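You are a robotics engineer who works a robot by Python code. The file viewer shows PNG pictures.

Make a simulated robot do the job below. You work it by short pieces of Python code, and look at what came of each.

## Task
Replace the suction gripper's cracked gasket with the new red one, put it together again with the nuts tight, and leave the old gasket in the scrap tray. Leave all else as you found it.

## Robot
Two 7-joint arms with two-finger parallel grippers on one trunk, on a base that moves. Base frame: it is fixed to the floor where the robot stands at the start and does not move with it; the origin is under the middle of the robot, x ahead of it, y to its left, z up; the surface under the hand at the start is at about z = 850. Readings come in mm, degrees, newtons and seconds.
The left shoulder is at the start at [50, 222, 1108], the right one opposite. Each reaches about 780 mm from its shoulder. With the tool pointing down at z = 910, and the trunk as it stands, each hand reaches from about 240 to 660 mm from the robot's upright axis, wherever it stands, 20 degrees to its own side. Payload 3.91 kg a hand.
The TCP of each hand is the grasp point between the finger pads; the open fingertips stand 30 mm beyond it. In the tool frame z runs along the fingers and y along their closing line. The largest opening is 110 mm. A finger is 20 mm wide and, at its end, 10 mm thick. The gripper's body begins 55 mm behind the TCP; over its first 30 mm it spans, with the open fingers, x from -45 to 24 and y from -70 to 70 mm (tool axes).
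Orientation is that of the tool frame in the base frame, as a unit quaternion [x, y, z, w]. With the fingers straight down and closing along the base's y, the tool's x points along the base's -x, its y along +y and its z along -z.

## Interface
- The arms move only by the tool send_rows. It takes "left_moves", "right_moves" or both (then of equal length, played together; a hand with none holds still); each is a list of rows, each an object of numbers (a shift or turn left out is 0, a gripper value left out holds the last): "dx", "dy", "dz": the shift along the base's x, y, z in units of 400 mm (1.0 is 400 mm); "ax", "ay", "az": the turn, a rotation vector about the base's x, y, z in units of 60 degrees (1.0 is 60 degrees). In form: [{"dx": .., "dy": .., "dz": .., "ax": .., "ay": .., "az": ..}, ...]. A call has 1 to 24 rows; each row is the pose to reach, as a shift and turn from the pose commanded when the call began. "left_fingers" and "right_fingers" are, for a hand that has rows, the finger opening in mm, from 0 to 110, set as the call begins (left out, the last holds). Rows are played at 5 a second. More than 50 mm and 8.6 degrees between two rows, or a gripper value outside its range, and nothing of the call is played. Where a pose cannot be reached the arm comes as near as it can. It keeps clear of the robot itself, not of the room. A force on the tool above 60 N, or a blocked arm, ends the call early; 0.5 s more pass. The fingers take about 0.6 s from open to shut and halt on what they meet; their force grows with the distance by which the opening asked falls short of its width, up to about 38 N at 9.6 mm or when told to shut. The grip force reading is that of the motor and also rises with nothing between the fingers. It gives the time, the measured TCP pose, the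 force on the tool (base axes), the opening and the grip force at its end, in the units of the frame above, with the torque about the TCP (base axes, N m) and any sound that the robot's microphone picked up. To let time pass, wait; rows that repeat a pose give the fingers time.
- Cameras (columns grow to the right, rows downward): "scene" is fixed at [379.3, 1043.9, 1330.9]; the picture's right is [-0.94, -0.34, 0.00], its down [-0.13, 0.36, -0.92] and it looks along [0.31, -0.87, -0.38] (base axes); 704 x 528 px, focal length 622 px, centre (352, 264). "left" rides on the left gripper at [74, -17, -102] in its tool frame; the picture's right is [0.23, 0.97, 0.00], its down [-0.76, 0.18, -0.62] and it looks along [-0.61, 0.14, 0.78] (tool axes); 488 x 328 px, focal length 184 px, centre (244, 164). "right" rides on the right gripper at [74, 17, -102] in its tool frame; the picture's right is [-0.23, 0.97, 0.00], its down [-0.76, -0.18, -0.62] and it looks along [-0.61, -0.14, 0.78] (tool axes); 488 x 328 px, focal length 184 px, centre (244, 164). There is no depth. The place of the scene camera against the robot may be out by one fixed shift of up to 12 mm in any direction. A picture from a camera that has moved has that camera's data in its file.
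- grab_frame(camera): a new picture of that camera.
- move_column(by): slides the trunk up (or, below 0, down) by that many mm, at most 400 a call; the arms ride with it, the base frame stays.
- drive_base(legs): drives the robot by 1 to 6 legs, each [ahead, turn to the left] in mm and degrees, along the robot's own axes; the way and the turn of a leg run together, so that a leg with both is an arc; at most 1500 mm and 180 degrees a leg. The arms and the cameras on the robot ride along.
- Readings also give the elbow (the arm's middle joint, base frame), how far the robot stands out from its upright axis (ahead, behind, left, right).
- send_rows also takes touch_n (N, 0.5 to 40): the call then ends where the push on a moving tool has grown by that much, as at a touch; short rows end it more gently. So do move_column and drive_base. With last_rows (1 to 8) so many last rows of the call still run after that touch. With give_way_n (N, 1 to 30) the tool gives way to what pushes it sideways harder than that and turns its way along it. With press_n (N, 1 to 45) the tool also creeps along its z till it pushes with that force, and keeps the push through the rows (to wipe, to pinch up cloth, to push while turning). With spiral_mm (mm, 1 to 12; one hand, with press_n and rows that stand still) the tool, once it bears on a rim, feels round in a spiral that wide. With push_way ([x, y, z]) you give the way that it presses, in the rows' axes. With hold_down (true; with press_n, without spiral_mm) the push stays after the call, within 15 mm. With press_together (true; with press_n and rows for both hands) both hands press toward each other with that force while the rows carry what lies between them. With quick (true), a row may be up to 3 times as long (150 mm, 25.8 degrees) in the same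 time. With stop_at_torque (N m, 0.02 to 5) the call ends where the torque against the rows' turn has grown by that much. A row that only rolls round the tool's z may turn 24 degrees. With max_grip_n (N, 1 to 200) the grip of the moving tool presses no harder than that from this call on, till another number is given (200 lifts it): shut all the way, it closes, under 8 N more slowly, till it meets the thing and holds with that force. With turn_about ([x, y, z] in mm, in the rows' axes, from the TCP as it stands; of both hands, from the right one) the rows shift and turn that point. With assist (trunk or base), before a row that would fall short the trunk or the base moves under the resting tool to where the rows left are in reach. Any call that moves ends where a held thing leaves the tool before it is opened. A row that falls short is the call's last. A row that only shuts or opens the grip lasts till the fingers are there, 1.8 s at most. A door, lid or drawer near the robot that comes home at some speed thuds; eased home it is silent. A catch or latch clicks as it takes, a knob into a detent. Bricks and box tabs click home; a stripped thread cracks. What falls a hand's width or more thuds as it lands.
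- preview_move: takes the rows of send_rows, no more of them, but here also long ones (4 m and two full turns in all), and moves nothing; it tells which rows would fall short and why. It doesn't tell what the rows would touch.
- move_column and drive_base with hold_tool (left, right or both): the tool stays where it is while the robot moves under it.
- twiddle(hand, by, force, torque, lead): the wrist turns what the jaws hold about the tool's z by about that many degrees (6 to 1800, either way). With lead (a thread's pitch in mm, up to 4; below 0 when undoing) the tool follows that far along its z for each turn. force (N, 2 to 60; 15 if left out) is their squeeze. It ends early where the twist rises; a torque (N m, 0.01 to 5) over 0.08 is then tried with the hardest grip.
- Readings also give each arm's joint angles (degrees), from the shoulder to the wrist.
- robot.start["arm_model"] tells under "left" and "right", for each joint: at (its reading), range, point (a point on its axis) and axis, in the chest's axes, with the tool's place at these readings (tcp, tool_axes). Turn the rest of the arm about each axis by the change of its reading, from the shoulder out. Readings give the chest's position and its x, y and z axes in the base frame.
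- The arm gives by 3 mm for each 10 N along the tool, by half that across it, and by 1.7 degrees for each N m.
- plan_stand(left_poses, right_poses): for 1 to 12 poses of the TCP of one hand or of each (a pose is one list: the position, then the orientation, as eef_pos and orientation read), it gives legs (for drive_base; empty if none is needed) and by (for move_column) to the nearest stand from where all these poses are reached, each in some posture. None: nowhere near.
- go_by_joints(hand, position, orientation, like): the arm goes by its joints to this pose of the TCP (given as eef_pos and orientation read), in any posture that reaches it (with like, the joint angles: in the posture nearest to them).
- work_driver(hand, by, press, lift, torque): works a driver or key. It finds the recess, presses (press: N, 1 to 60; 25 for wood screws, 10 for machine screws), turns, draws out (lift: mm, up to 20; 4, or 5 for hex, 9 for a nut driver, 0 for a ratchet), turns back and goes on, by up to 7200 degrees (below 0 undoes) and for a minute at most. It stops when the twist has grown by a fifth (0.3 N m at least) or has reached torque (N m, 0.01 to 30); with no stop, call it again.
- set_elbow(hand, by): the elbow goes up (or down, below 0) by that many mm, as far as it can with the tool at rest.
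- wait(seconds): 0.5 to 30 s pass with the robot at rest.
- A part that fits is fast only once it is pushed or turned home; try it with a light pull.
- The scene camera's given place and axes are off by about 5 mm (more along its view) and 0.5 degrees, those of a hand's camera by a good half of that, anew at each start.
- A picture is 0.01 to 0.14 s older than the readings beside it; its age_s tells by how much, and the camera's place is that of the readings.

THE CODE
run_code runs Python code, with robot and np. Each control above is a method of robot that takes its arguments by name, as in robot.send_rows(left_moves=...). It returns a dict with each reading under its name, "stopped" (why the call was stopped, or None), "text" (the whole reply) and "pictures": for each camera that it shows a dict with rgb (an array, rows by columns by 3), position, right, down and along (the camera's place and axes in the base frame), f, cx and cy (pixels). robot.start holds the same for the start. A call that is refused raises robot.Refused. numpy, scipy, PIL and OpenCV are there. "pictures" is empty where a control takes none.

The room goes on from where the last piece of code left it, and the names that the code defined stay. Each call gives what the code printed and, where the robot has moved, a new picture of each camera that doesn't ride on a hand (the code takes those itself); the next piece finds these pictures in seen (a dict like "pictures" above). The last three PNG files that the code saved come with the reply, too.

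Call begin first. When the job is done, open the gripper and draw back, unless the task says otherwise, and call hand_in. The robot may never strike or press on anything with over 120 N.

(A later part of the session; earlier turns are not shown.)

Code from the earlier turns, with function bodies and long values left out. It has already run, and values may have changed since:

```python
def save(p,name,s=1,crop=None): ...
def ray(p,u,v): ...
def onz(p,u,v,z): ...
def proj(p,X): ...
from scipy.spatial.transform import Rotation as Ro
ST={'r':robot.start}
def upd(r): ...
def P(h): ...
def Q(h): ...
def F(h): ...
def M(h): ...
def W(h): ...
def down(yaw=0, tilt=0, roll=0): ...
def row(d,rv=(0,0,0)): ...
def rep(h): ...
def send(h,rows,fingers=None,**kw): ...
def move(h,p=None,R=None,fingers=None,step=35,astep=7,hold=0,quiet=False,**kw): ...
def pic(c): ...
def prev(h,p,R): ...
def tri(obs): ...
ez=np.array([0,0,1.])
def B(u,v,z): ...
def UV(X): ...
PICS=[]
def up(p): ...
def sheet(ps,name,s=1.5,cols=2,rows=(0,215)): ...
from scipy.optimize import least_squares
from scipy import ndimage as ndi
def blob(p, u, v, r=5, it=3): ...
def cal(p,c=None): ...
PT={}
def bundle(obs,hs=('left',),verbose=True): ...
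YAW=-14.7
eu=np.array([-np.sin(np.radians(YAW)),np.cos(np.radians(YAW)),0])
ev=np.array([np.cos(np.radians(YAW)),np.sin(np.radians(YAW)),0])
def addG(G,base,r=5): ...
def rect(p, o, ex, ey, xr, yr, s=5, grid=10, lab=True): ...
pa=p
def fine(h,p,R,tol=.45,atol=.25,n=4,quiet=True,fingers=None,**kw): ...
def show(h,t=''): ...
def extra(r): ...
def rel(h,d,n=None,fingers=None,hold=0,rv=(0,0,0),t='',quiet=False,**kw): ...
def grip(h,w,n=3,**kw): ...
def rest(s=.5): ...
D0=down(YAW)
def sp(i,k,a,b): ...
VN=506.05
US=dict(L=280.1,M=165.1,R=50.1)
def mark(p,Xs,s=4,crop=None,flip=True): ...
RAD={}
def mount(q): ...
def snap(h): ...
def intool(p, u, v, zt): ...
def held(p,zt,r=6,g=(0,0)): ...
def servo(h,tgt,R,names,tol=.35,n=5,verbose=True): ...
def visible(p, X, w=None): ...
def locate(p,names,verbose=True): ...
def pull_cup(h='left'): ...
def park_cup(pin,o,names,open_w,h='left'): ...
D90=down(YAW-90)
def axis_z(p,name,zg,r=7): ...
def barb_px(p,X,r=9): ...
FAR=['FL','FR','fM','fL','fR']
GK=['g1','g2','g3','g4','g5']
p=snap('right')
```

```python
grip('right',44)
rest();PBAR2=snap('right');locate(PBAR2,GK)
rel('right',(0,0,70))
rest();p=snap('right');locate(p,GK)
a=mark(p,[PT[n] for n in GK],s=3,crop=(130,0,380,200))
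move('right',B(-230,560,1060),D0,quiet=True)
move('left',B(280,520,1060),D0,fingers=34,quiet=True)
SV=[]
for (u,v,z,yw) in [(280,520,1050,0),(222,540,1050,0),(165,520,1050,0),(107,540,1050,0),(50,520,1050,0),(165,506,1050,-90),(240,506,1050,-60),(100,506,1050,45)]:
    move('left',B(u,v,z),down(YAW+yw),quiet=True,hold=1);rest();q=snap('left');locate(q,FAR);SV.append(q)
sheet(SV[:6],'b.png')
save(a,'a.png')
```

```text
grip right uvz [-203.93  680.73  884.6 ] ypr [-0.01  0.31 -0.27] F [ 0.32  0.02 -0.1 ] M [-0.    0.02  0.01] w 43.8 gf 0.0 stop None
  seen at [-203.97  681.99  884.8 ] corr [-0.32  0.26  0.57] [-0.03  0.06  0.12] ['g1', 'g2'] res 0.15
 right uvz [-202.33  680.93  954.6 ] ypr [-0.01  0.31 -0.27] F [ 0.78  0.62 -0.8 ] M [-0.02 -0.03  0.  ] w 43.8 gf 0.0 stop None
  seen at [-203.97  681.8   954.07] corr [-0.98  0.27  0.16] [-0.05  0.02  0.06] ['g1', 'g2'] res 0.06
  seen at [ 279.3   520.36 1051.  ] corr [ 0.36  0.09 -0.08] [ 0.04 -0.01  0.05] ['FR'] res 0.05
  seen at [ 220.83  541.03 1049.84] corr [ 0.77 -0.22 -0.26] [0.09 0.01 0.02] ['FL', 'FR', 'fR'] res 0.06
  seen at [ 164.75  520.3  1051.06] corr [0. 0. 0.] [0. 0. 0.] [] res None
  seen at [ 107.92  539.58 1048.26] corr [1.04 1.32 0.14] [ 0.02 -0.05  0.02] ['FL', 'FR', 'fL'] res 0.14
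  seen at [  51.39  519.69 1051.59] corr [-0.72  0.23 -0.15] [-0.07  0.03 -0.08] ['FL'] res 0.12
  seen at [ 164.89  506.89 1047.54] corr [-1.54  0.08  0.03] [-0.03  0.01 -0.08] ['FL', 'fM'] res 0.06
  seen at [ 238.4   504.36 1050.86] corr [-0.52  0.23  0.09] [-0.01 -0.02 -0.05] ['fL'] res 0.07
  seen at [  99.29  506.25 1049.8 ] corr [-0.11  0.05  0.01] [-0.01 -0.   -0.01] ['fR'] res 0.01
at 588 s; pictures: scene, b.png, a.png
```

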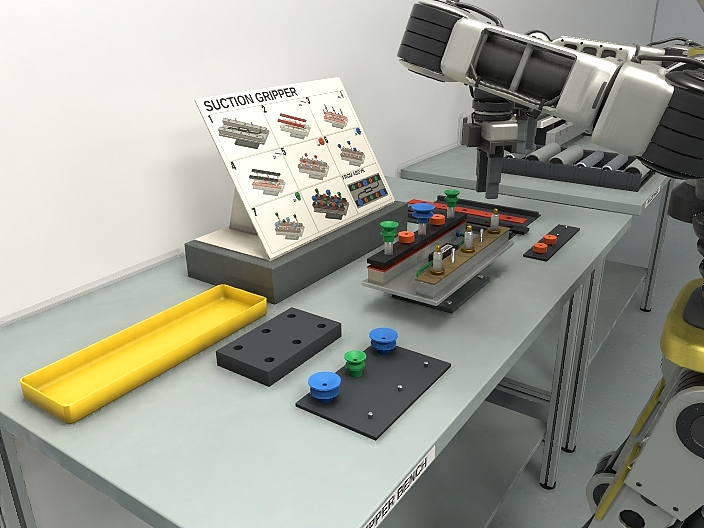

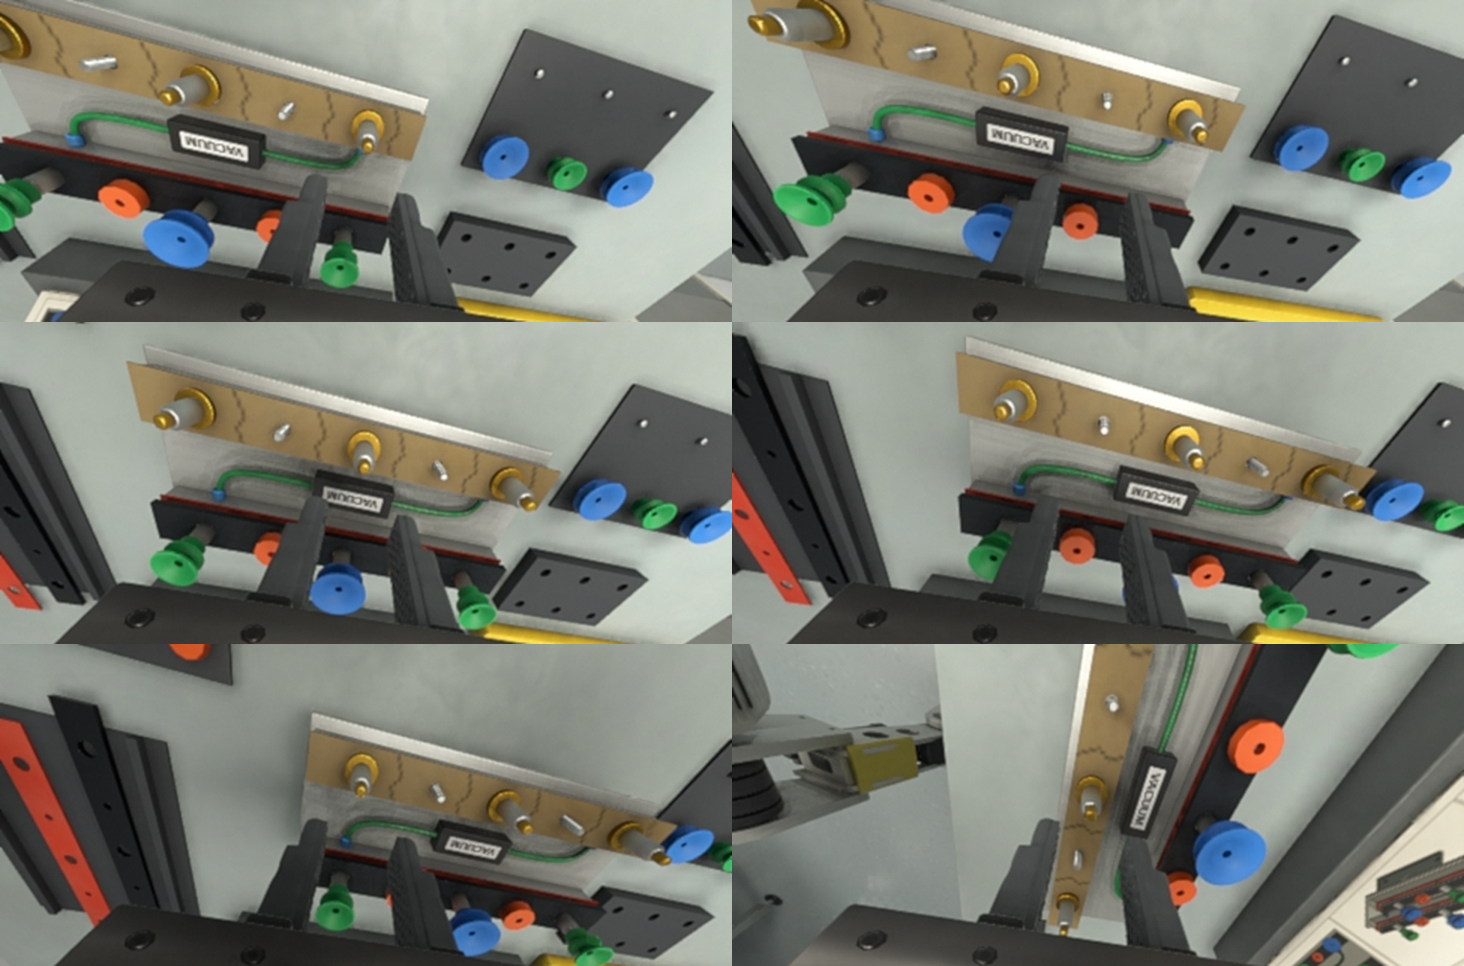

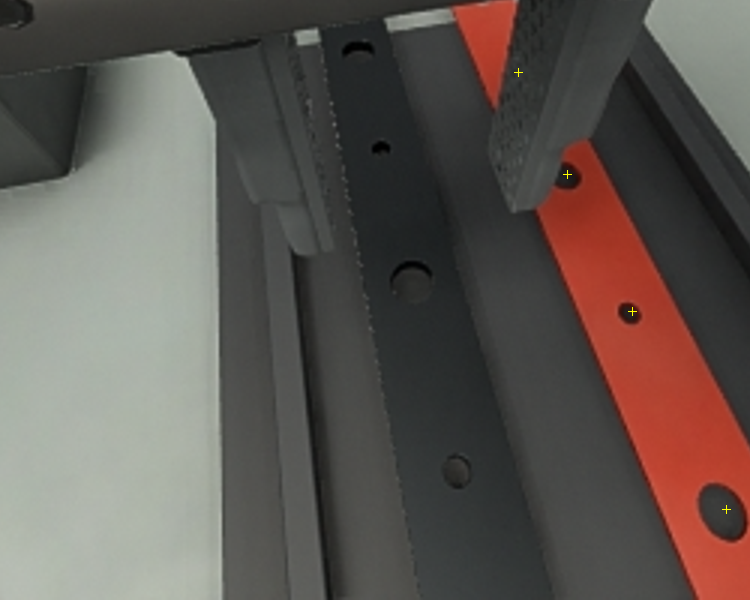

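```python
def visible(p,X):
    c=cal(p); o=p['tR'].inv().apply(c['position']-p['tp']); x=p['tR'].inv().apply(X-p['tp'])
    w=p.get('w',W(p['h'])); s=o+np.linspace(0,1,200)[:,None]*(x-o)
    ay=np.abs(s[:,1])
    f=(np.abs(s[:,0])<12)&(ay>w/2-2)&(ay<w/2+np.where(s[:,2]>8,12,19))&(s[:,2]<32)&(s[:,2]>-60)
    u,v=proj(c,X)
    lim=174+(u-80)*43/299 if p['h']=='left' else 214-(u-91)*41/304
    return (not f.any()) and v<lim-7
def _loc(p,names,verbose=True):
    c=cal(p); obs=[]
    for n in names:
        u,v=proj(c,PT[n])
        if not(7<u<481 and 7<v<215): continue
        dist=(PT[n]-c['position'])@c['along']
        r=max(4,int(round(RAD.get(n,RAD.get(n[0],3))*c['f']/dist*1.35+1.5)))
        q=blob(p,u,v,r)
        if q is None or np.hypot(q[0]-u,q[1]-v)>4.5: continue
        obs.append((n,np.array(q)))
    def cam(x):
        q=dict(c); Rr=Ro.from_rotvec(x[3:],degrees=True)
        q['position']=p['tp']+x[:3]+Rr.apply(c['position']-p['tp'])
        for k in('right','down','along'): q[k]=Rr.apply(c[k])
        return q
    def res(x):
        q=cam(x); return np.concatenate([(proj(q,PT[n])-o)/.3 for n,o in obs]+[x/np.array([.8,.8,.5,.1,.1,.15])])
    s=least_squares(res,np.zeros(6),loss='soft_l1')
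    if verbose: print('  seen at',UV(p['tp']+s.x[:3]),'corr',UV(s.x[:3]),s.x[3:],[n for n,_ in obs],'res',(np.abs(s.fun[:-6]).max()*.3).round(2) if obs else None)
    p['fix']=cam(s.x); p['tpf']=p['tp']+s.x[:3]; p['tRf']=Ro.from_rotvec(s.x[3:],degrees=True)*p['tR']
    return p['tp']+s.x[:3]
for q in SV: locate(q,FAR)
move('left',B(US['L'],VN,1050),D0,quiet=True,fingers=30)
move('left',B(US['L'],VN,1020),D0,quiet=True)
REF=FAR+['p1','p2','p3']
p=servo('left',B(US['L'],VN,1020),D0,REF,tol=1,n=3)
rel('left',(0,0,-40),n=10,touch_n=4)
p=servo('left',B(US['L'],VN,980),D0,REF,tol=.6,n=4)
a=mark(p,[PT[n] for n in REF],s=3,crop=(130,20,370,200))
grip('left',0,n=4,max_grip_n=30)
rest();p=snap('left');locate(p,REF);show('left');PS0=p
save(np.hstack([a,mark(p,[PT[n] for n in REF],s=3,crop=(130,20,370,200))]),'a.png')
```

```text
seen at [ 279.09  520.47 1050.74] corr [ 0.14  0.2  -0.34] [0.03 0.   0.05] ['FR', 'fM', 'fL'] res 0.13
  seen at [ 220.92  541.02 1049.76] corr [ 0.86 -0.23 -0.34] [0.05 0.   0.  ] ['FL', 'FR', 'fR'] res 0.08
  seen at [ 165.03  520.95 1050.3 ] corr [ 0.29  0.65 -0.76] [-0.02  0.02  0.05] ['fM', 'fL', 'fR'] res 0.24
  seen at [ 107.97  539.61 1048.29] corr [1.08 1.35 0.17] [ 0.01 -0.02  0.01] ['FL', 'FR', 'fL'] res 0.13
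  seen at [  51.96  519.66 1051.55] corr [-0.15  0.21 -0.19] [-0.05  0.01  0.12] ['FL', 'fM', 'fL', 'fR'] res 2.38
  seen at [ 164.82  506.91 1047.54] corr [-1.61  0.09  0.02] [-0.01  0.   -0.05] ['FL', 'fM'] res 0.06
  seen at [ 238.36  504.38 1050.87] corr [-0.56  0.25  0.1 ] [-0.01 -0.01 -0.03] ['fL'] res 0.08
  seen at [  99.28  506.25 1049.8 ] corr [-0.12  0.06  0.01] [-0. -0. -0.] ['fR'] res 0.01
  seen at [ 280.25  506.25 1020.33] corr [ 0.54  0.22 -0.36] [-0.01 -0.    0.  ] ['FR', 'p1', 'p2', 'p3'] res 0.31
  servo 2 err [-0.15 -0.2  -0.33] a [-0.19  0.06 -0.06]
 left uvz [280.9 506.4 980.4] ypr [-0.    0.04  0.34] F [-0.55  0.25  0.4 ] M [ 0.04 -0.    0.02] w 30.6 gf 0.1 stop None
  seen at [280.06 506.1  979.29] corr [0.1  0.49 0.1 ] [ 0.02 -0.01 -0.01] ['p1', 'p2'] res 0.11
  servo 1 err [ 0.04 -0.05  0.71] a [-0.29  0.06 -0.07]
grip left uvz [280.87 506.3  979.2 ] ypr [-0.    0.03  0.23] F [-0.67 -0.96  0.1 ] M [-0.   -0.01  0.01] w 12.7 gf 27.3 stop None
  seen at [280.29 505.96 979.29] corr [0.39 0.35 0.16] [ 0.03 -0.01 -0.02] ['p1', 'p2'] res 0.09
 left uvz [280.87 506.3  979.2 ] ypr [-0.    0.03  0.23] F [ 1.06 -0.28  0.6 ] M [ 0.02 -0.04  0.  ] w 12.7 gf 27.4 stop None
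at 599 s; pictures: scene, a.png
```

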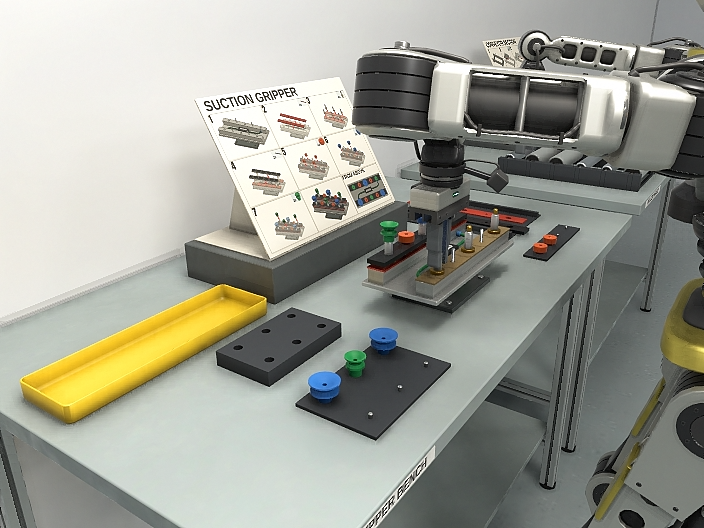

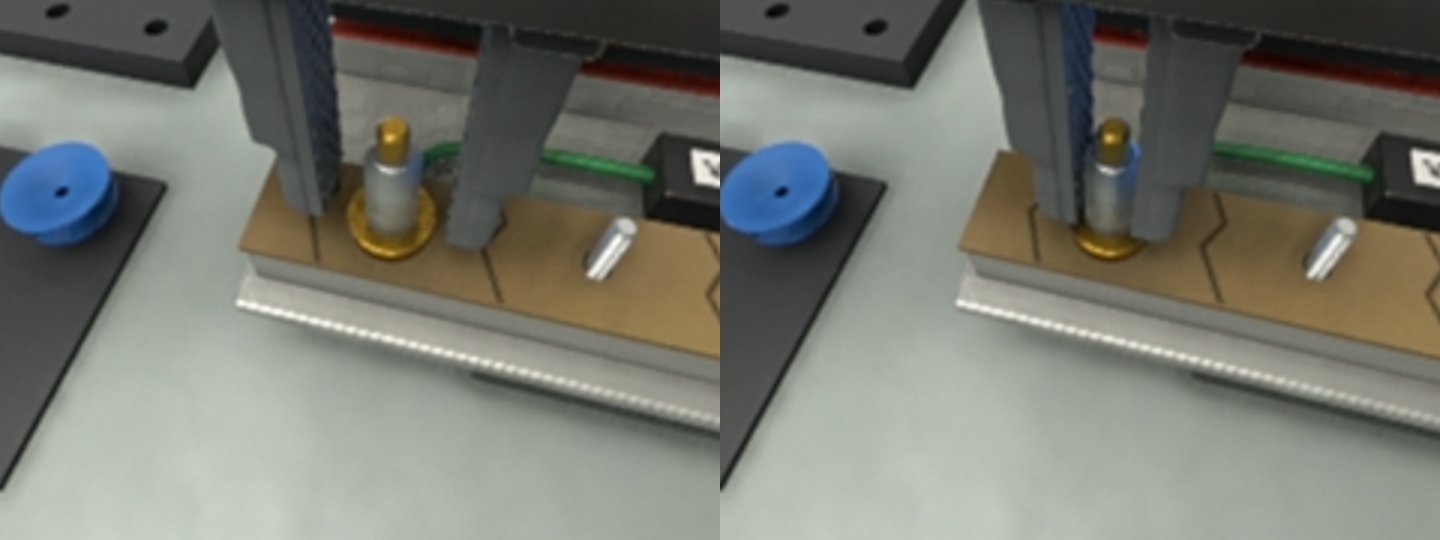

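```python
for i in range(4): rel('left',(0,0,4),n=4,hold=1)
rel('left',(0,0,25),n=8,hold=1)
rest();p=snap('left');locate(p,REF)
save(mark(p,[PT[n] for n in REF],s=4,crop=(130,20,370,200)),'a.png')
save(pic('scene'),'b.png',8,(390,200,500,310))
```

```text
left uvz [280.03 507.04 982.8 ] ypr [-0.    0.04  0.34] F [ 1.64 -0.84 -1.7 ] M [-0.    0.07 -0.03] w 12.7 gf 26.9 stop None
 left uvz [279.16 505.3  987.7 ] ypr [-0.    0.06  0.45] F [ 1.33 -0.04 -2.  ] M [0.   0.12 0.02] w 12.7 gf 27.6 stop None
 left uvz [278.45 506.52 991.3 ] ypr [0.11 0.04 0.34] F [ 0.87 -0.23 -0.7 ] M [ 0.02  0.05 -0.01] w 12.7 gf 26.9 stop None
 left uvz [279.65 505.17 994.2 ] ypr [ 0.11 -0.08  0.24] F [-0.62  0.78 -1.  ] M [-0.01  0.02  0.02] w 12.7 gf 27.5 stop None
 left uvz [ 279.31  505.88 1021.  ] ypr [ 0.11 -0.08  0.24] F [-0.11 -0.8  -1.6 ] M [ 0.   -0.03  0.  ] w 12.7 gf 27.5 stop None
  seen at [ 279.09  506.08 1020.67] corr [-0.1   0.35 -0.55] [-0.08  0.   -0.05] ['FL', 'FR', 'p1', 'p2', 'p3'] res 0.29
at 606 s; pictures: scene, a.png, b.png
```

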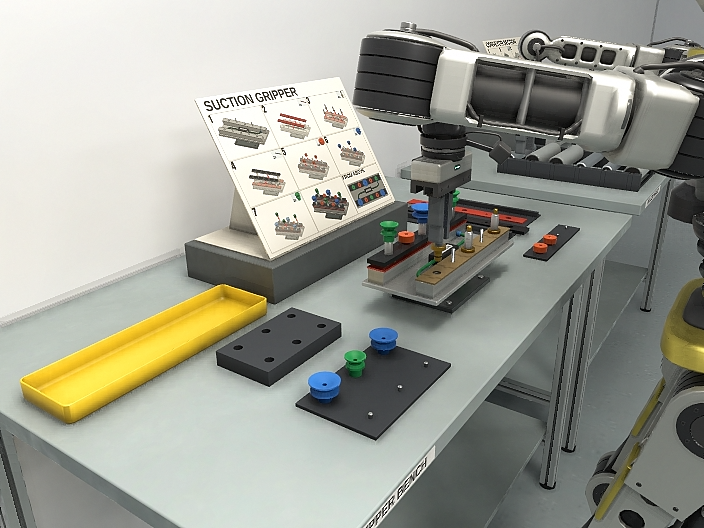

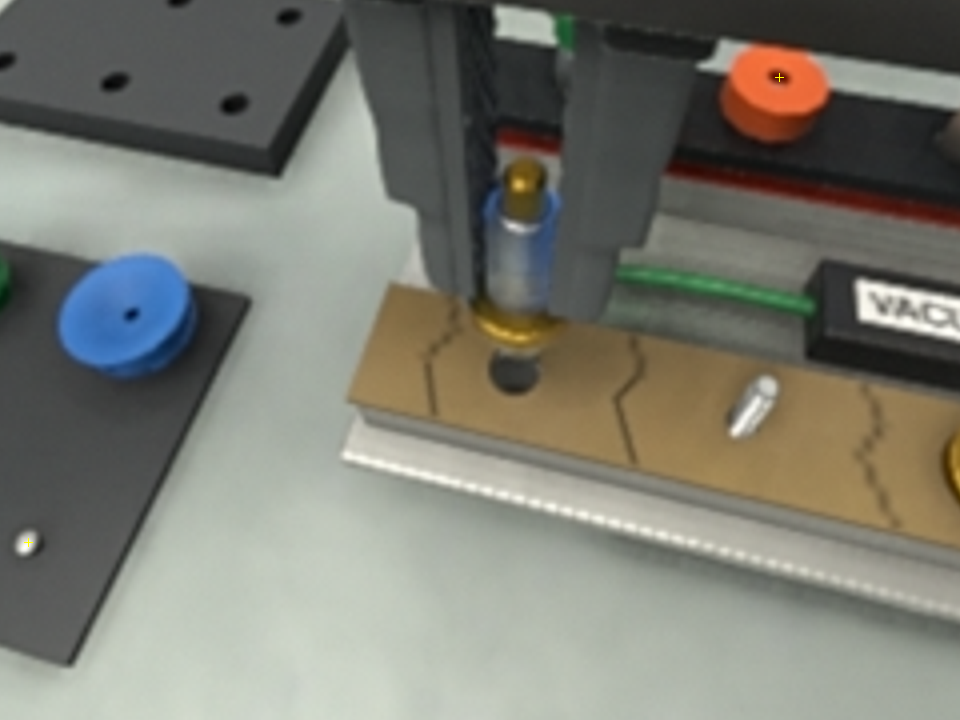

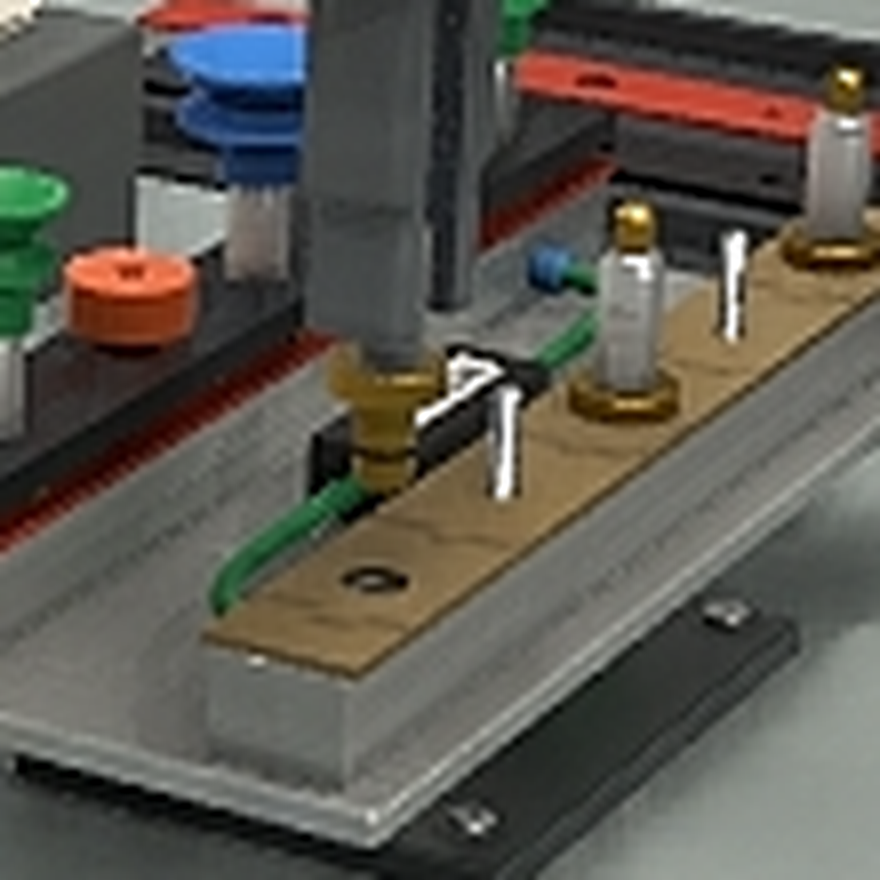

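```python
for n,(u,v) in dict(h1=(435.55,621.5),h2=(495.65,621.3),h3=(555.75,621.1),h4=(435.6,681.5),h5=(495.7,681.3),h6=(555.8,681.1)).items(): PT[n]=B(u,v,877)
HOLES=['h1','h2','h3','h4','h5','h6']
move('left',B(280,506,1090),D0,quiet=True)
move('left',B(435.7,621.5,1090),D0,quiet=True)
move('left',B(435.7,621.5,955),D0,quiet=True)
p=servo('left',B(435.7,621.4,950),D0,HOLES[1:],tol=.5,n=4)
save(mark(p,[PT[n] for n in HOLES],s=3,crop=(130,20,450,200)),'a.png')
rel('left',(0,0,-34),n=24,touch_n=3)
rest();p=snap('left');locate(p,HOLES[1:])
save(pic('scene'),'b.png',6,(200,260,370,400))
```

```text
seen at [436.56 621.29 951.4 ] corr [-0.4   0.4  -0.22] [-0.03  0.01 -0.01] ['h2', 'h3', 'h6'] res 0.24
  servo 3 err [-0.86  0.11 -1.4 ] a [-0.16 -0.27 -0.02]
 left uvz [436.05 620.56 918.2 ] ypr [0.11 0.24 0.08] F [-0.44 -0.5   0.8 ] M [ 0.   -0.02 -0.02] w 12.7 gf 27.1 stop stopped in row 24 (left hand): the force on the tool changed by as much as was asked; the commanded pose now lies on the row's line, as far along as the tool got
  >> stopped in row 24 (left hand): the force on the tool changed by as much as was asked; the commanded pose now lies on the row's line, as far along as the tool got
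  seen at [436.25 621.45 918.26] corr [0.4  1.91 0.05] [-0.    0.   -0.05] ['h2', 'h3', 'h6'] res 0.15
at 619 s; pictures: scene, a.png, b.png
```

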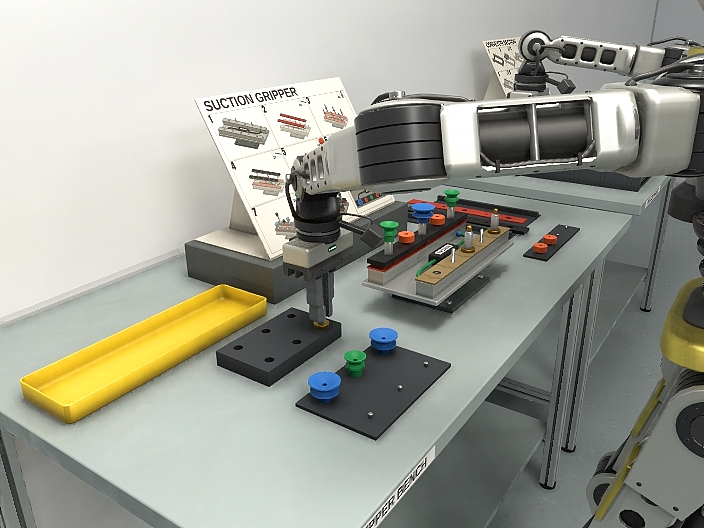

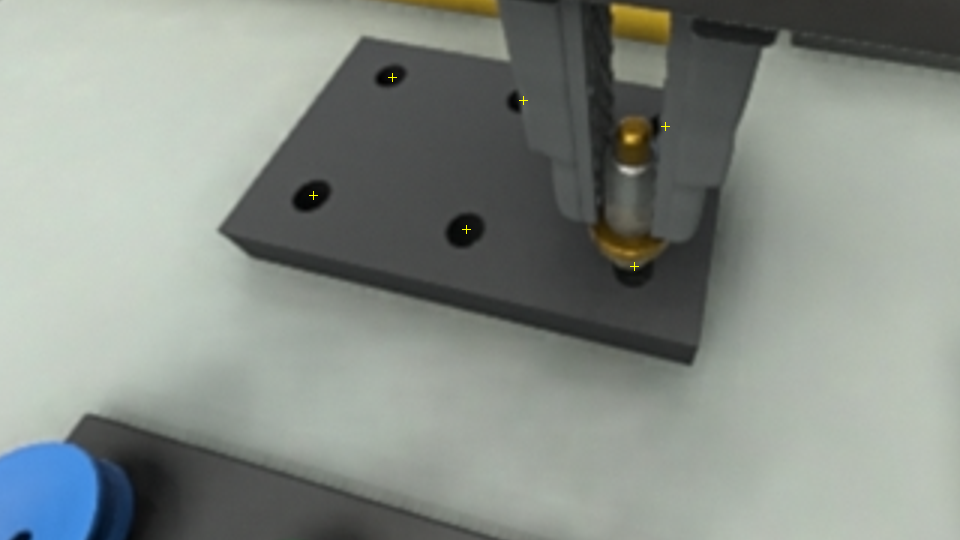

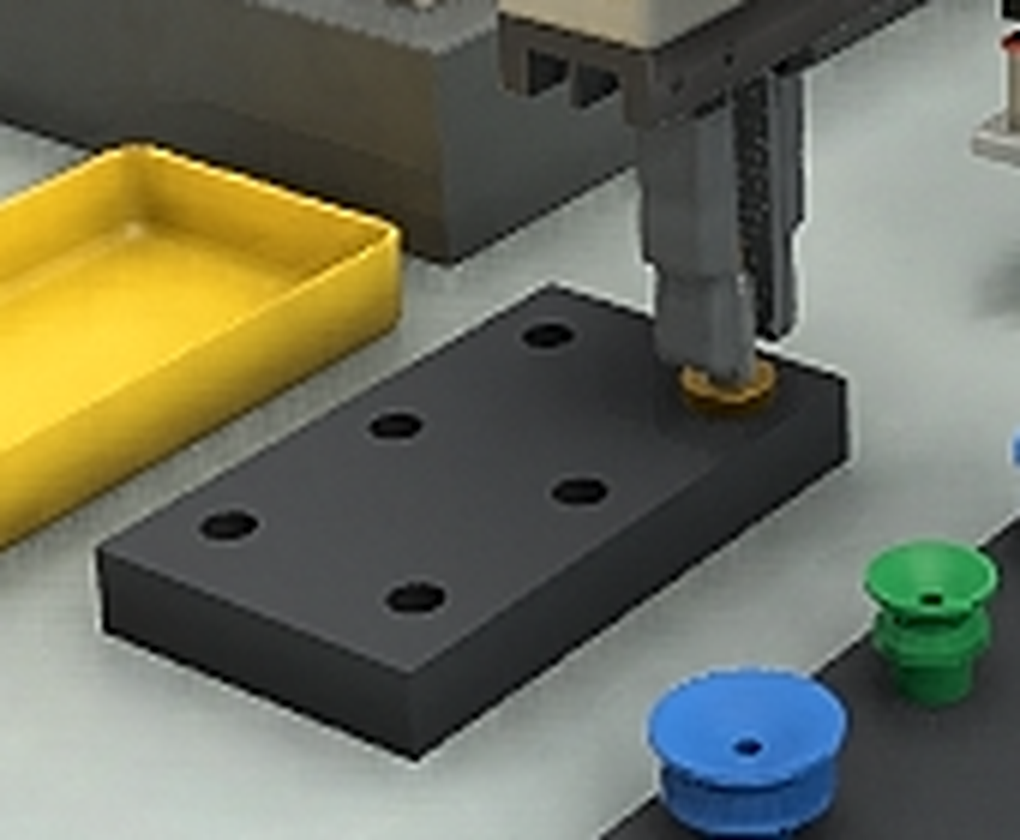

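```python
grip('left',30); rel('left',(0,0,50),n=5)
SZ={}
def take_stem(k,refs):
    move('left',B(UV(P('left'))[0],UV(P('left'))[1],1065),D0,quiet=True)
    move('left',B(US[k],VN,1065),D0,quiet=True,fingers=30)
    move('left',B(US[k],VN,1020),D0,quiet=True)
    p=servo('left',B(US[k],VN,1020),D0,refs,tol=.8,n=3)
    r=rel('left',(0,0,-40),n=10,touch_n=4); assert not r['stopped']
    p=servo('left',B(US[k],VN,979.5),D0,refs,tol=.7,n=3)
    grip('left',0,n=4,max_grip_n=30)
    rest();p=snap('left');X=locate(p,refs);SZ[k]=p
    rel('left',(0,0,16),n=12,hold=1); rel('left',(0,0,30),n=8)
    move('left',B(US[k],VN,1090),D0,quiet=True)
    return p
def barb(p):
    # in-hand place of the stem, from the top of its barb
    im=p['rgb'].astype(float); yy,xx=np.mgrid[:328,:488]+.5
    u,v=proj(cal(p),p['tp']+p['tR'].apply([0,0,0]))
    m=(np.hypot(xx-u,yy-v)<16)&(im[...,0]-im[...,2]>40); m=ndi.binary_fill_holes(m)
    return intool(p,xx[m].mean(),yy[m].mean(),p['tp'][2]*0+0.0)
print(barb(PS0))
def put_stem(hn,refs):
    T=PT[hn]*[1,1,0]
    move('left',T+ez*1090,D0,quiet=True); move('left',T+ez*955,D0,quiet=True)
    p=servo('left',T+ez*950,D0,refs,tol=.6,n=4)
    rel('left',(0,0,-35),n=24,touch_n=3)
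    return P('left')[2]<921
p=take_stem('M',REF); print(barb(p))
ok=put_stem('h2',['h3','h6','h4','h5'])
if ok: grip('left',30); rel('left',(0,0,50),n=5)
p=snap('left');save(mark(p,[PT[n] for n in HOLES],s=3,crop=(130,20,450,200)),'a.png')
```

```text
grip left uvz [436.05 620.56 918.3 ] ypr [0.11 0.24 0.08] F [-0.82  0.01  0.1 ] M [ 0.02 -0.01  0.04] w 29.7 gf 0.1 stop None
 left uvz [436.29 620.71 968.6 ] ypr [0.11 0.24 0.08] F [-0.46 -0.19 -0.2 ] M [-0.04  0.02  0.01] w 29.7 gf 0.1 stop None
[0.16 0.06 0.  ]
  seen at [ 165.54  505.48 1019.06] corr [0.22 0.48 0.09] [ 0.02 -0.02 -0.13] ['p1', 'p2'] res 0.11
  servo 2 err [-0.44  0.57  0.94] a [-0.04 -0.36 -0.13]
 left uvz [165.2  506.77 979.9 ] ypr [ 0.11  0.34 -0.04] F [-0.34 -0.12 -0.7 ] M [-0.01  0.02 -0.01] w 29.7 gf 0.0 stop None
  seen at [164.8  506.29 980.34] corr [ 0.18 -0.01  0.09] [ 0.02 -0.   -0.  ] ['p1'] res 0.03
  servo 0 err [ 0.3  -0.24 -0.84] a [-0.01 -0.37 -0.09]
grip left uvz [164.84 506.96 980.1 ] ypr [ 0.11  0.34 -0.04] F [ 1.11 -0.09  0.3 ] M [ 0.01  0.01 -0.01] w 12.9 gf 26.8 stop None
  seen at [164.84 506.45 980.15] corr [0.19 0.04 0.1 ] [ 0.02 -0.   -0.01] ['p1'] res 0.04
 left uvz [165.46 506.18 996.2 ] ypr [ 0.11  0.34 -0.04] F [ 0.37  0.21 -0.8 ] M [ 0.06 -0.01  0.  ] w 12.9 gf 27.1 stop None
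 left uvz [ 165.57  506.98 1026.5 ] ypr [ 0.11  0.34 -0.04] F [-0.44 -0.5  -1.3 ] M [-0.03 -0.04 -0.03] w 12.9 gf 27.1 stop None
[ 0.98 -0.22  0.  ]
  seen at [495.18 621.09 949.33] corr [ 1.14 -0.12 -0.23] [0.02 0.   0.02] ['h3', 'h4'] res 0.22
  servo 3 err [0.47 0.21 0.67] a [-0.03 -0.06 -0.02]
 left uvz [496.28 621.61 919.6 ] ypr [-0.    0.11 -0.01] F [-0.03 -0.1   0.1 ] M [ 0.02 -0.01 -0.02] w 12.9 gf 27.2 stop stopped in row 23 (left hand): the force on the tool changed by as much as was asked; the commanded pose now lies on the row's line, as far along as the tool got
  >> stopped in row 23 (left hand): the force on the tool changed by as much as was asked; the commanded pose now lies on the row's line, as far along as the tool got
grip left uvz [496.28 621.61 919.5 ] ypr [-0.    0.11 -0.01] F [-0.66 -0.55 -0.4 ] M [-0.01  0.01  0.01] w 29.9 gf 0.1 stop None
 left uvz [493.43 622.57 969.6 ] ypr [-0.    0.11 -0.01] F [ 0.23 -0.68  0.1 ] M [-0.02 -0.   -0.02] w 29.9 gf 0.2 stop None
at 654 s; pictures: scene, a.png
```

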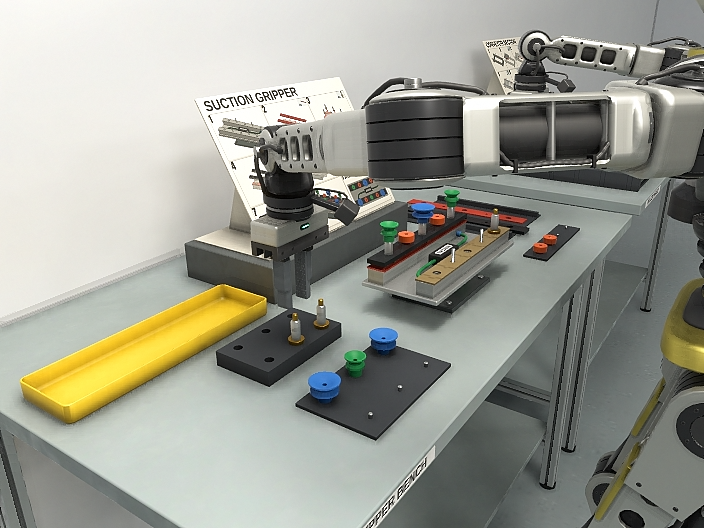

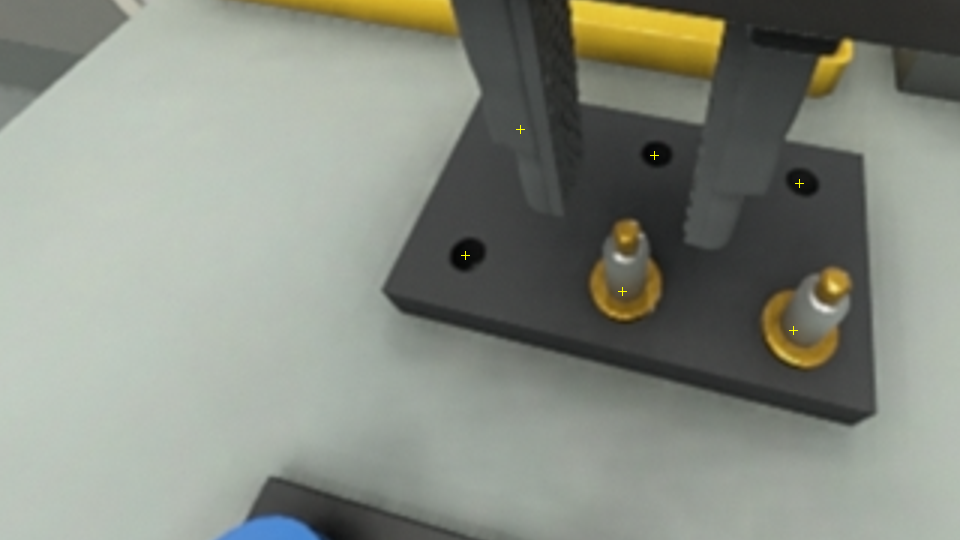

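```python
PT['sL']=B(280.1,VN,937);PT['sM']=B(165.1,VN,937);PT['sR']=B(50.1,VN,937);RAD['s']=6.5
p=take_stem('R',FAR+['sM','sL']); print(barb(p))
a=mark(p,[PT[n] for n in ['sL','sM']],s=3,crop=(130,20,450,200))
ok=put_stem('h3',['h6','h4','h5'])
if ok: grip('left',30); rel('left',(0,0,50),n=5)
p=snap('left');save(np.vstack([a,mark(p,[PT[n] for n in HOLES],s=3,crop=(130,20,450,200))]),'a.png')
```

```text
seen at [  49.83  506.26 1019.14] corr [-0.78  0.96 -0.24] [-0.06 -0.   -0.19] ['sM', 'sL'] res 0.21
  servo 2 err [ 0.27 -0.21  0.86] a [ 0.01 -0.1   0.01]
 left uvz [ 51.03 506.22 978.6 ] ypr [-0.    0.11 -0.01] F [-0.26  0.17 -0.7 ] M [ 0.02 -0.01  0.01] w 29.9 gf 0.1 stop None
  seen at [ 49.62 505.81 979.84] corr [-0.48  0.81 -0.53] [-0.14  0.01 -0.15] ['sM', 'sL'] res 0.26
  servo 2 err [ 0.48  0.24 -0.34] a [ 0.02 -0.12  0.02]
grip left uvz [ 50.36 504.85 978.9 ] ypr [-0.   -0.06 -0.45] F [-0.17  0.15  0.3 ] M [-0.01  0.    0.  ] w 12.9 gf 27.3 stop None
  seen at [ 49.73 505.77 979.64] corr [-0.31  0.81 -0.42] [-0.1   0.01 -0.16] ['sM', 'sL'] res 0.24
 left uvz [ 51.59 506.8  996.2 ] ypr [-0.   -0.26 -0.2 ] F [-0.64 -0.45 -0.3 ] M [ 0.04 -0.04  0.03] w 12.9 gf 27.2 stop None
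 left uvz [  50.69  504.55 1027.1 ] ypr [-0.   -0.24 -0.08] F [0.88 0.18 0.  ] M [ 0.03 -0.01  0.  ] w 12.9 gf 27.2 stop None
[-2.06  0.15 -0.  ]
  seen at [555.77 621.54 949.58] corr [ 0.99  0.24 -0.05] [ 0.01 -0.01  0.05] ['h4', 'h5'] res 0.05
  servo 1 err [-0.02 -0.44  0.42] a [0.04 0.11 0.05]
 left uvz [553.96 621.16 919.2 ] ypr [-0.   -0.11  0.01] F [ 0.33  0.85 -0.3 ] M [ 0.01 -0.    0.03] w 12.9 gf 27.2 stop stopped in row 24 (left hand): the force on the tool changed by as much as was asked; the commanded pose now lies on the row's line, as far along as the tool got
  >> stopped in row 24 (left hand): the force on the tool changed by as much as was asked; the commanded pose now lies on the row's line, as far along as the tool got
grip left uvz [556.41 619.07 919.7 ] ypr [-0.   -0.11  0.01] F [ 0.22  0.46 -0.1 ] M [ 0.02  0.01 -0.01] w 29.7 gf 0.1 stop None
 left uvz [556.36 621.67 970.  ] ypr [-0.   -0.11  0.01] F [0.69 0.65 0.3 ] M [ 0.   -0.03 -0.04] w 29.7 gf 0.0 stop None
at 688 s; pictures: scene, a.png
```

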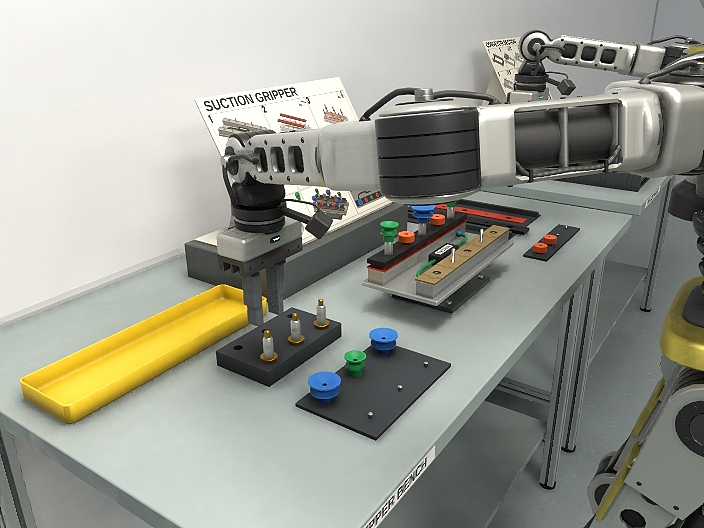

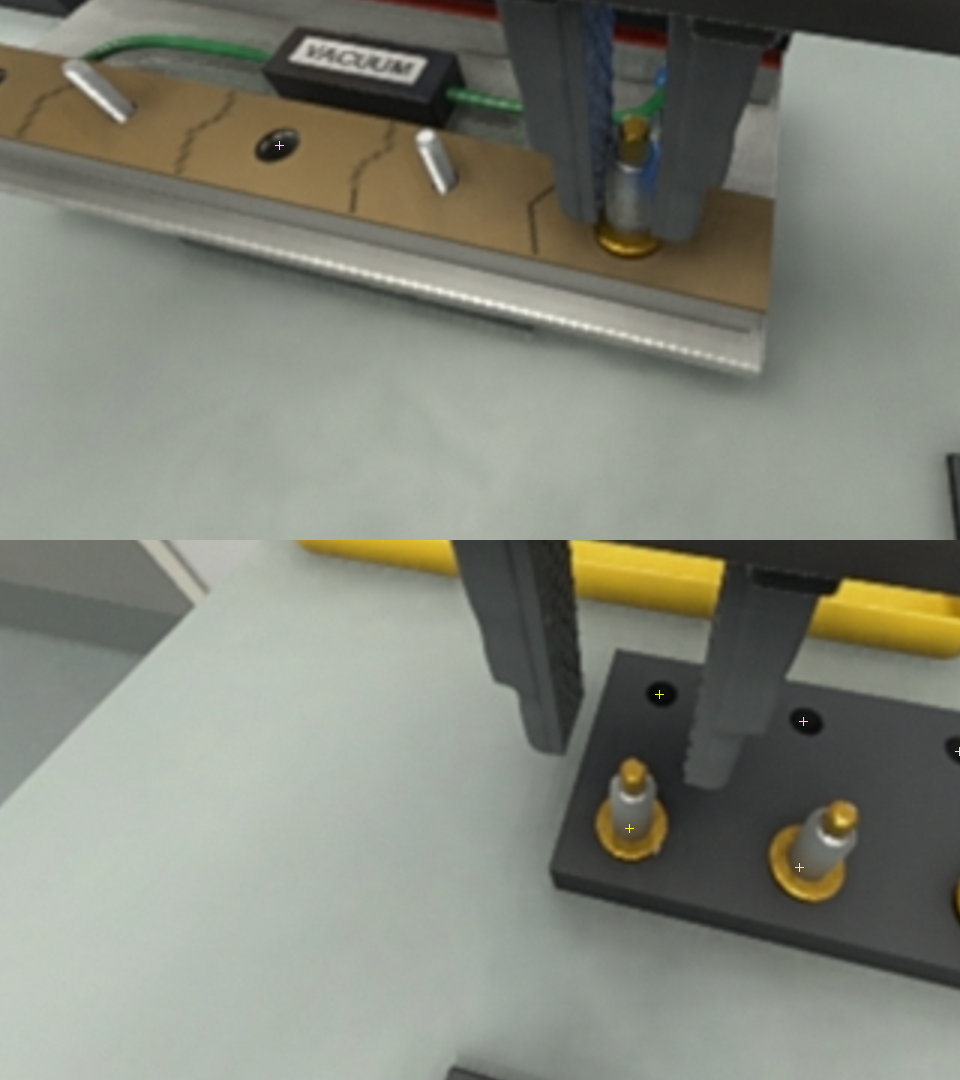

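```python
move('left',B(556,621,1050),D0,quiet=True)
move('left',B(590,670,1050),down(YAW,15),quiet=True,hold=1,fingers=100);rest();t1=snap('left')
move('left',B(470,670,1080),down(YAW,15),quiet=True,hold=1);rest();t2=snap('left')
save(np.vstack([rect(q,B(0,0,880),-eu,ev,(-840,-340),(690,860),2.6) for q in (t1,t2)]),'a.png')
for (u,v,tl,yw) in [(605,770,0,-90),(605,770,15,-90),(560,760,10,-90),(560,760,15,-90),(560,760,0,-90)]:
    R=Ro.from_rotvec(-eu*np.radians(tl))*down(YAW+yw)
    print(u,v,tl,yw,end=' ');prev('left',B(u,v,890),R)
```

```text
605 770 0 -90 left hand would fall short: row 1 (row 1: the arm is stretched; short by 73.0 mm and 26.0 degrees; no clear posture reaches the last pose from here; it does with the base 100.0 mm ahead and 0.0 to the left and the trunk moved by -150.0; with assist the robot looks for a place from which the rows are in reach)
605 770 15 -90 left hand would fall short: row 1 (row 1: the arm is stretched; short by 21.0 mm and 8.0 degrees; the last pose is in reach with the trunk moved by -100.0 mm; with assist the robot looks for a place from which the rows are in reach)
560 760 10 -90 left hand would fall short: row 1 (row 1: the arm is stretched; short by 7.0 mm and 3.0 degrees; the last pose is in reach with the trunk moved by -50.0 mm; with assist the robot looks for a place from which the rows are in reach)
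560 760 15 -90 every row is in reach
560 760 0 -90 left hand would fall short: row 1 (row 1: the arm is stretched; short by 45.0 mm and 18.0 degrees; no clear posture reaches the last pose from here; it does with the base 100.0 mm ahead and 0.0 to the left; it does with the tool turned by [-8.0, -29.0, 0.0] degrees about the base axes; with assist the robot looks for a place from which the rows are in reach)
at 693 s; pictures: scene, a.png
```

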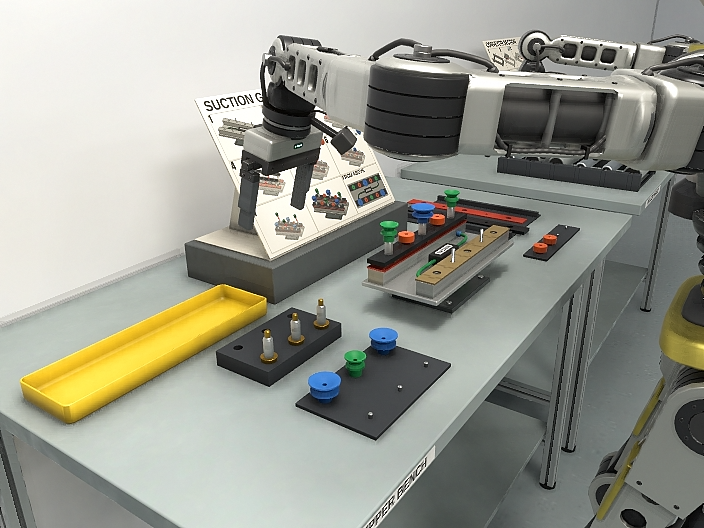

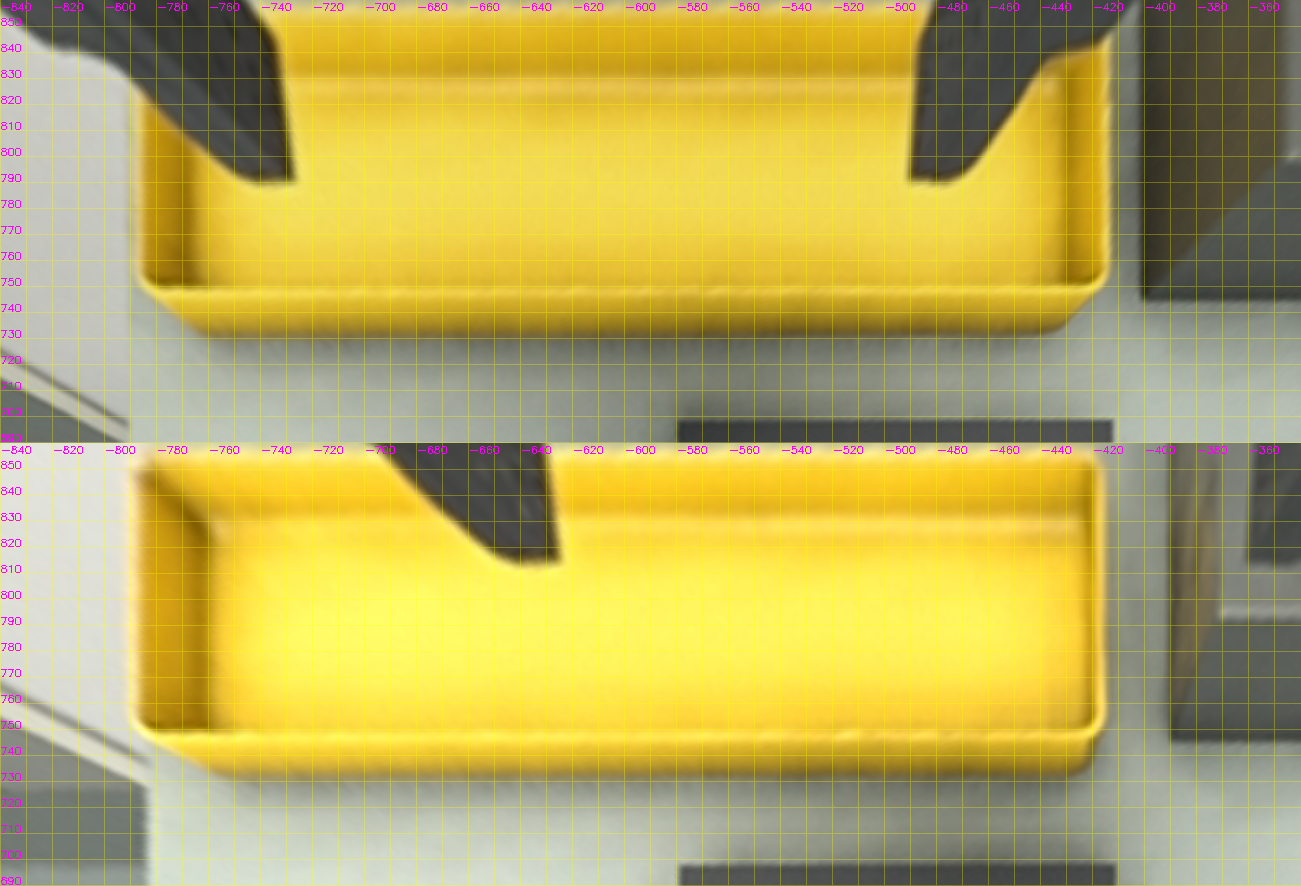

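```python
s_now=dict(pic('scene'))
X,e=tri([(cal(pa),74.7,132.3),(s_now,666,352)]);print(UV(X),e)
pa2=[q for q in PICS if q['h']=='left' and abs(q['tp'][2]-1021.3)<.05][0]
save(np.hstack([rect(q,B(165,0,0),-ev,ez,(-420,-60),(560,1000),1.9,grid=20) for q in (pa,pa2)]),'a.png')
print(UV(np.array(ST['r']['chest position'])),ST['r']['robot x, y, heading'])
print(robot.plan_stand(left_poses=[list(B(610,795,885))+list(down(YAW-90).as_quat())])['text'])
```

```text
[117.74 187.72 872.96] [array([ -9., -24.]), array([ -3.7, -30.1])]
[ 162.62  128.85 1217.7 ] [162.8, 127.9, -14.8]
legs: [[0.0, -90.0], [-225.0, 0.0], [0.0, 30.0]]
by: -100.0
at 693 s; pictures: scene, a.png
```

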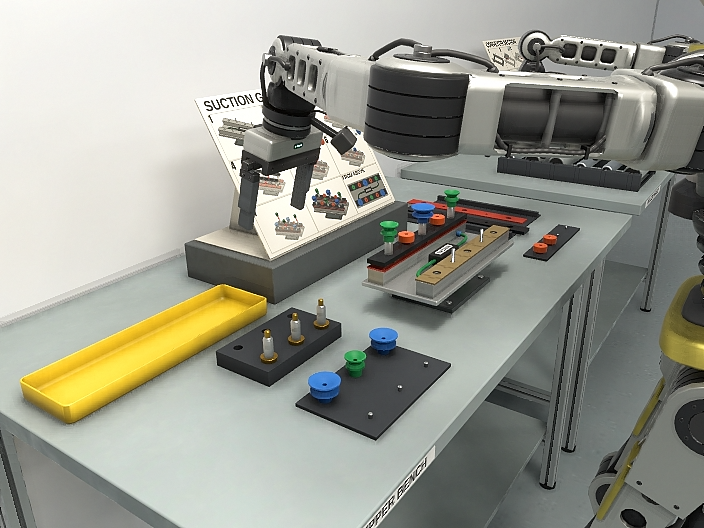

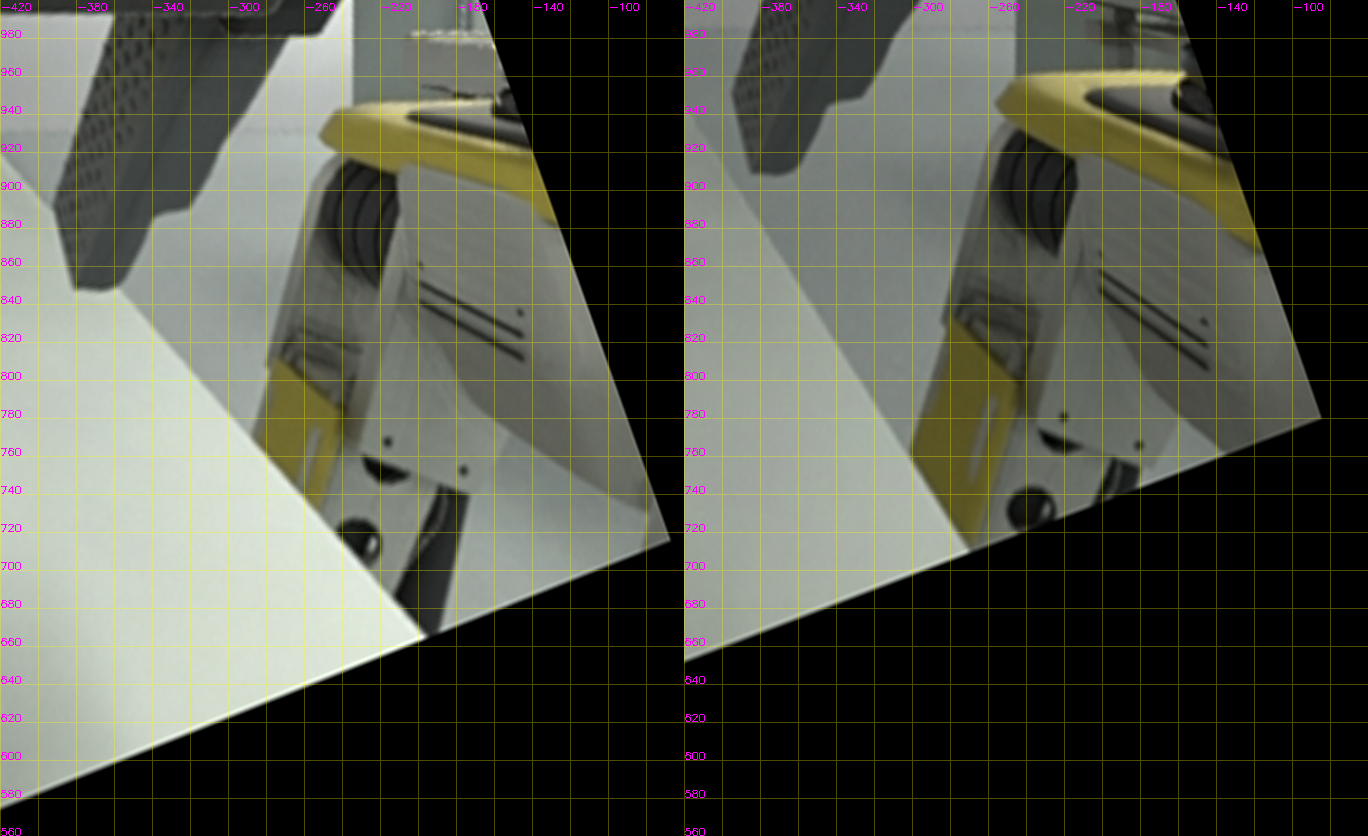

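```python
move('left',B(480,520,1100),D0,quiet=True,fingers=60)
move('right',B(-200,520,1080),D0,quiet=True,fingers=60)
r=upd(robot.drive_base(legs=[[55,0]]));extra(r);print(r['robot x, y, heading'],UV(np.array(r['chest position'])))
rest();show('left');show('right')
p=snap('left');locate(p,['p1','p2','p3','h4','h5','h6','FL','fL','sL'])
q=snap('right');locate(q,GK+['q3','q4','FR','fR','sR'])
save(np.vstack([mark(p,[PT[n] for n in ['p1','p2','p3','h4','h5','h6','FL','fL','sL']],s=2,crop=(0,0,488,200)),mark(q,[PT[n] for n in GK+['q3','q4','FR','fR','sR']],s=2,crop=(0,0,488,200))]),'a.png')
```

```text
[219.1, 111.4, -14.6] [ 162.25  184.98 1220.2 ]
 left uvz [ 479.11  577.42 1101.  ] ypr [-0.    0.07 -0.36] F [ 0.15  0.17 -0.3 ] M [ 0.01  0.01 -0.02] w 59.9 gf 0.0 stop None
 right uvz [-199.11  576.18 1078.8 ] ypr [-0.   -0.13 -0.1 ] F [0.37 0.63 0.7 ] M [-0.02  0.01 -0.01] w 60.0 gf 0.1 stop None
  seen at [ 478.88  577.6  1101.13] corr [ 0.09 -0.6   0.31] [0.   0.01 0.01] ['h4', 'h5', 'h6', 'FL', 'fL'] res 0.22
  seen at [-198.92  575.96 1079.01] corr [ 0.06 -0.35 -0.2 ] [ 0.03  0.04 -0.03] ['g1', 'g2', 'g3', 'g4'] res 0.19
at 697 s; pictures: scene, a.png
```

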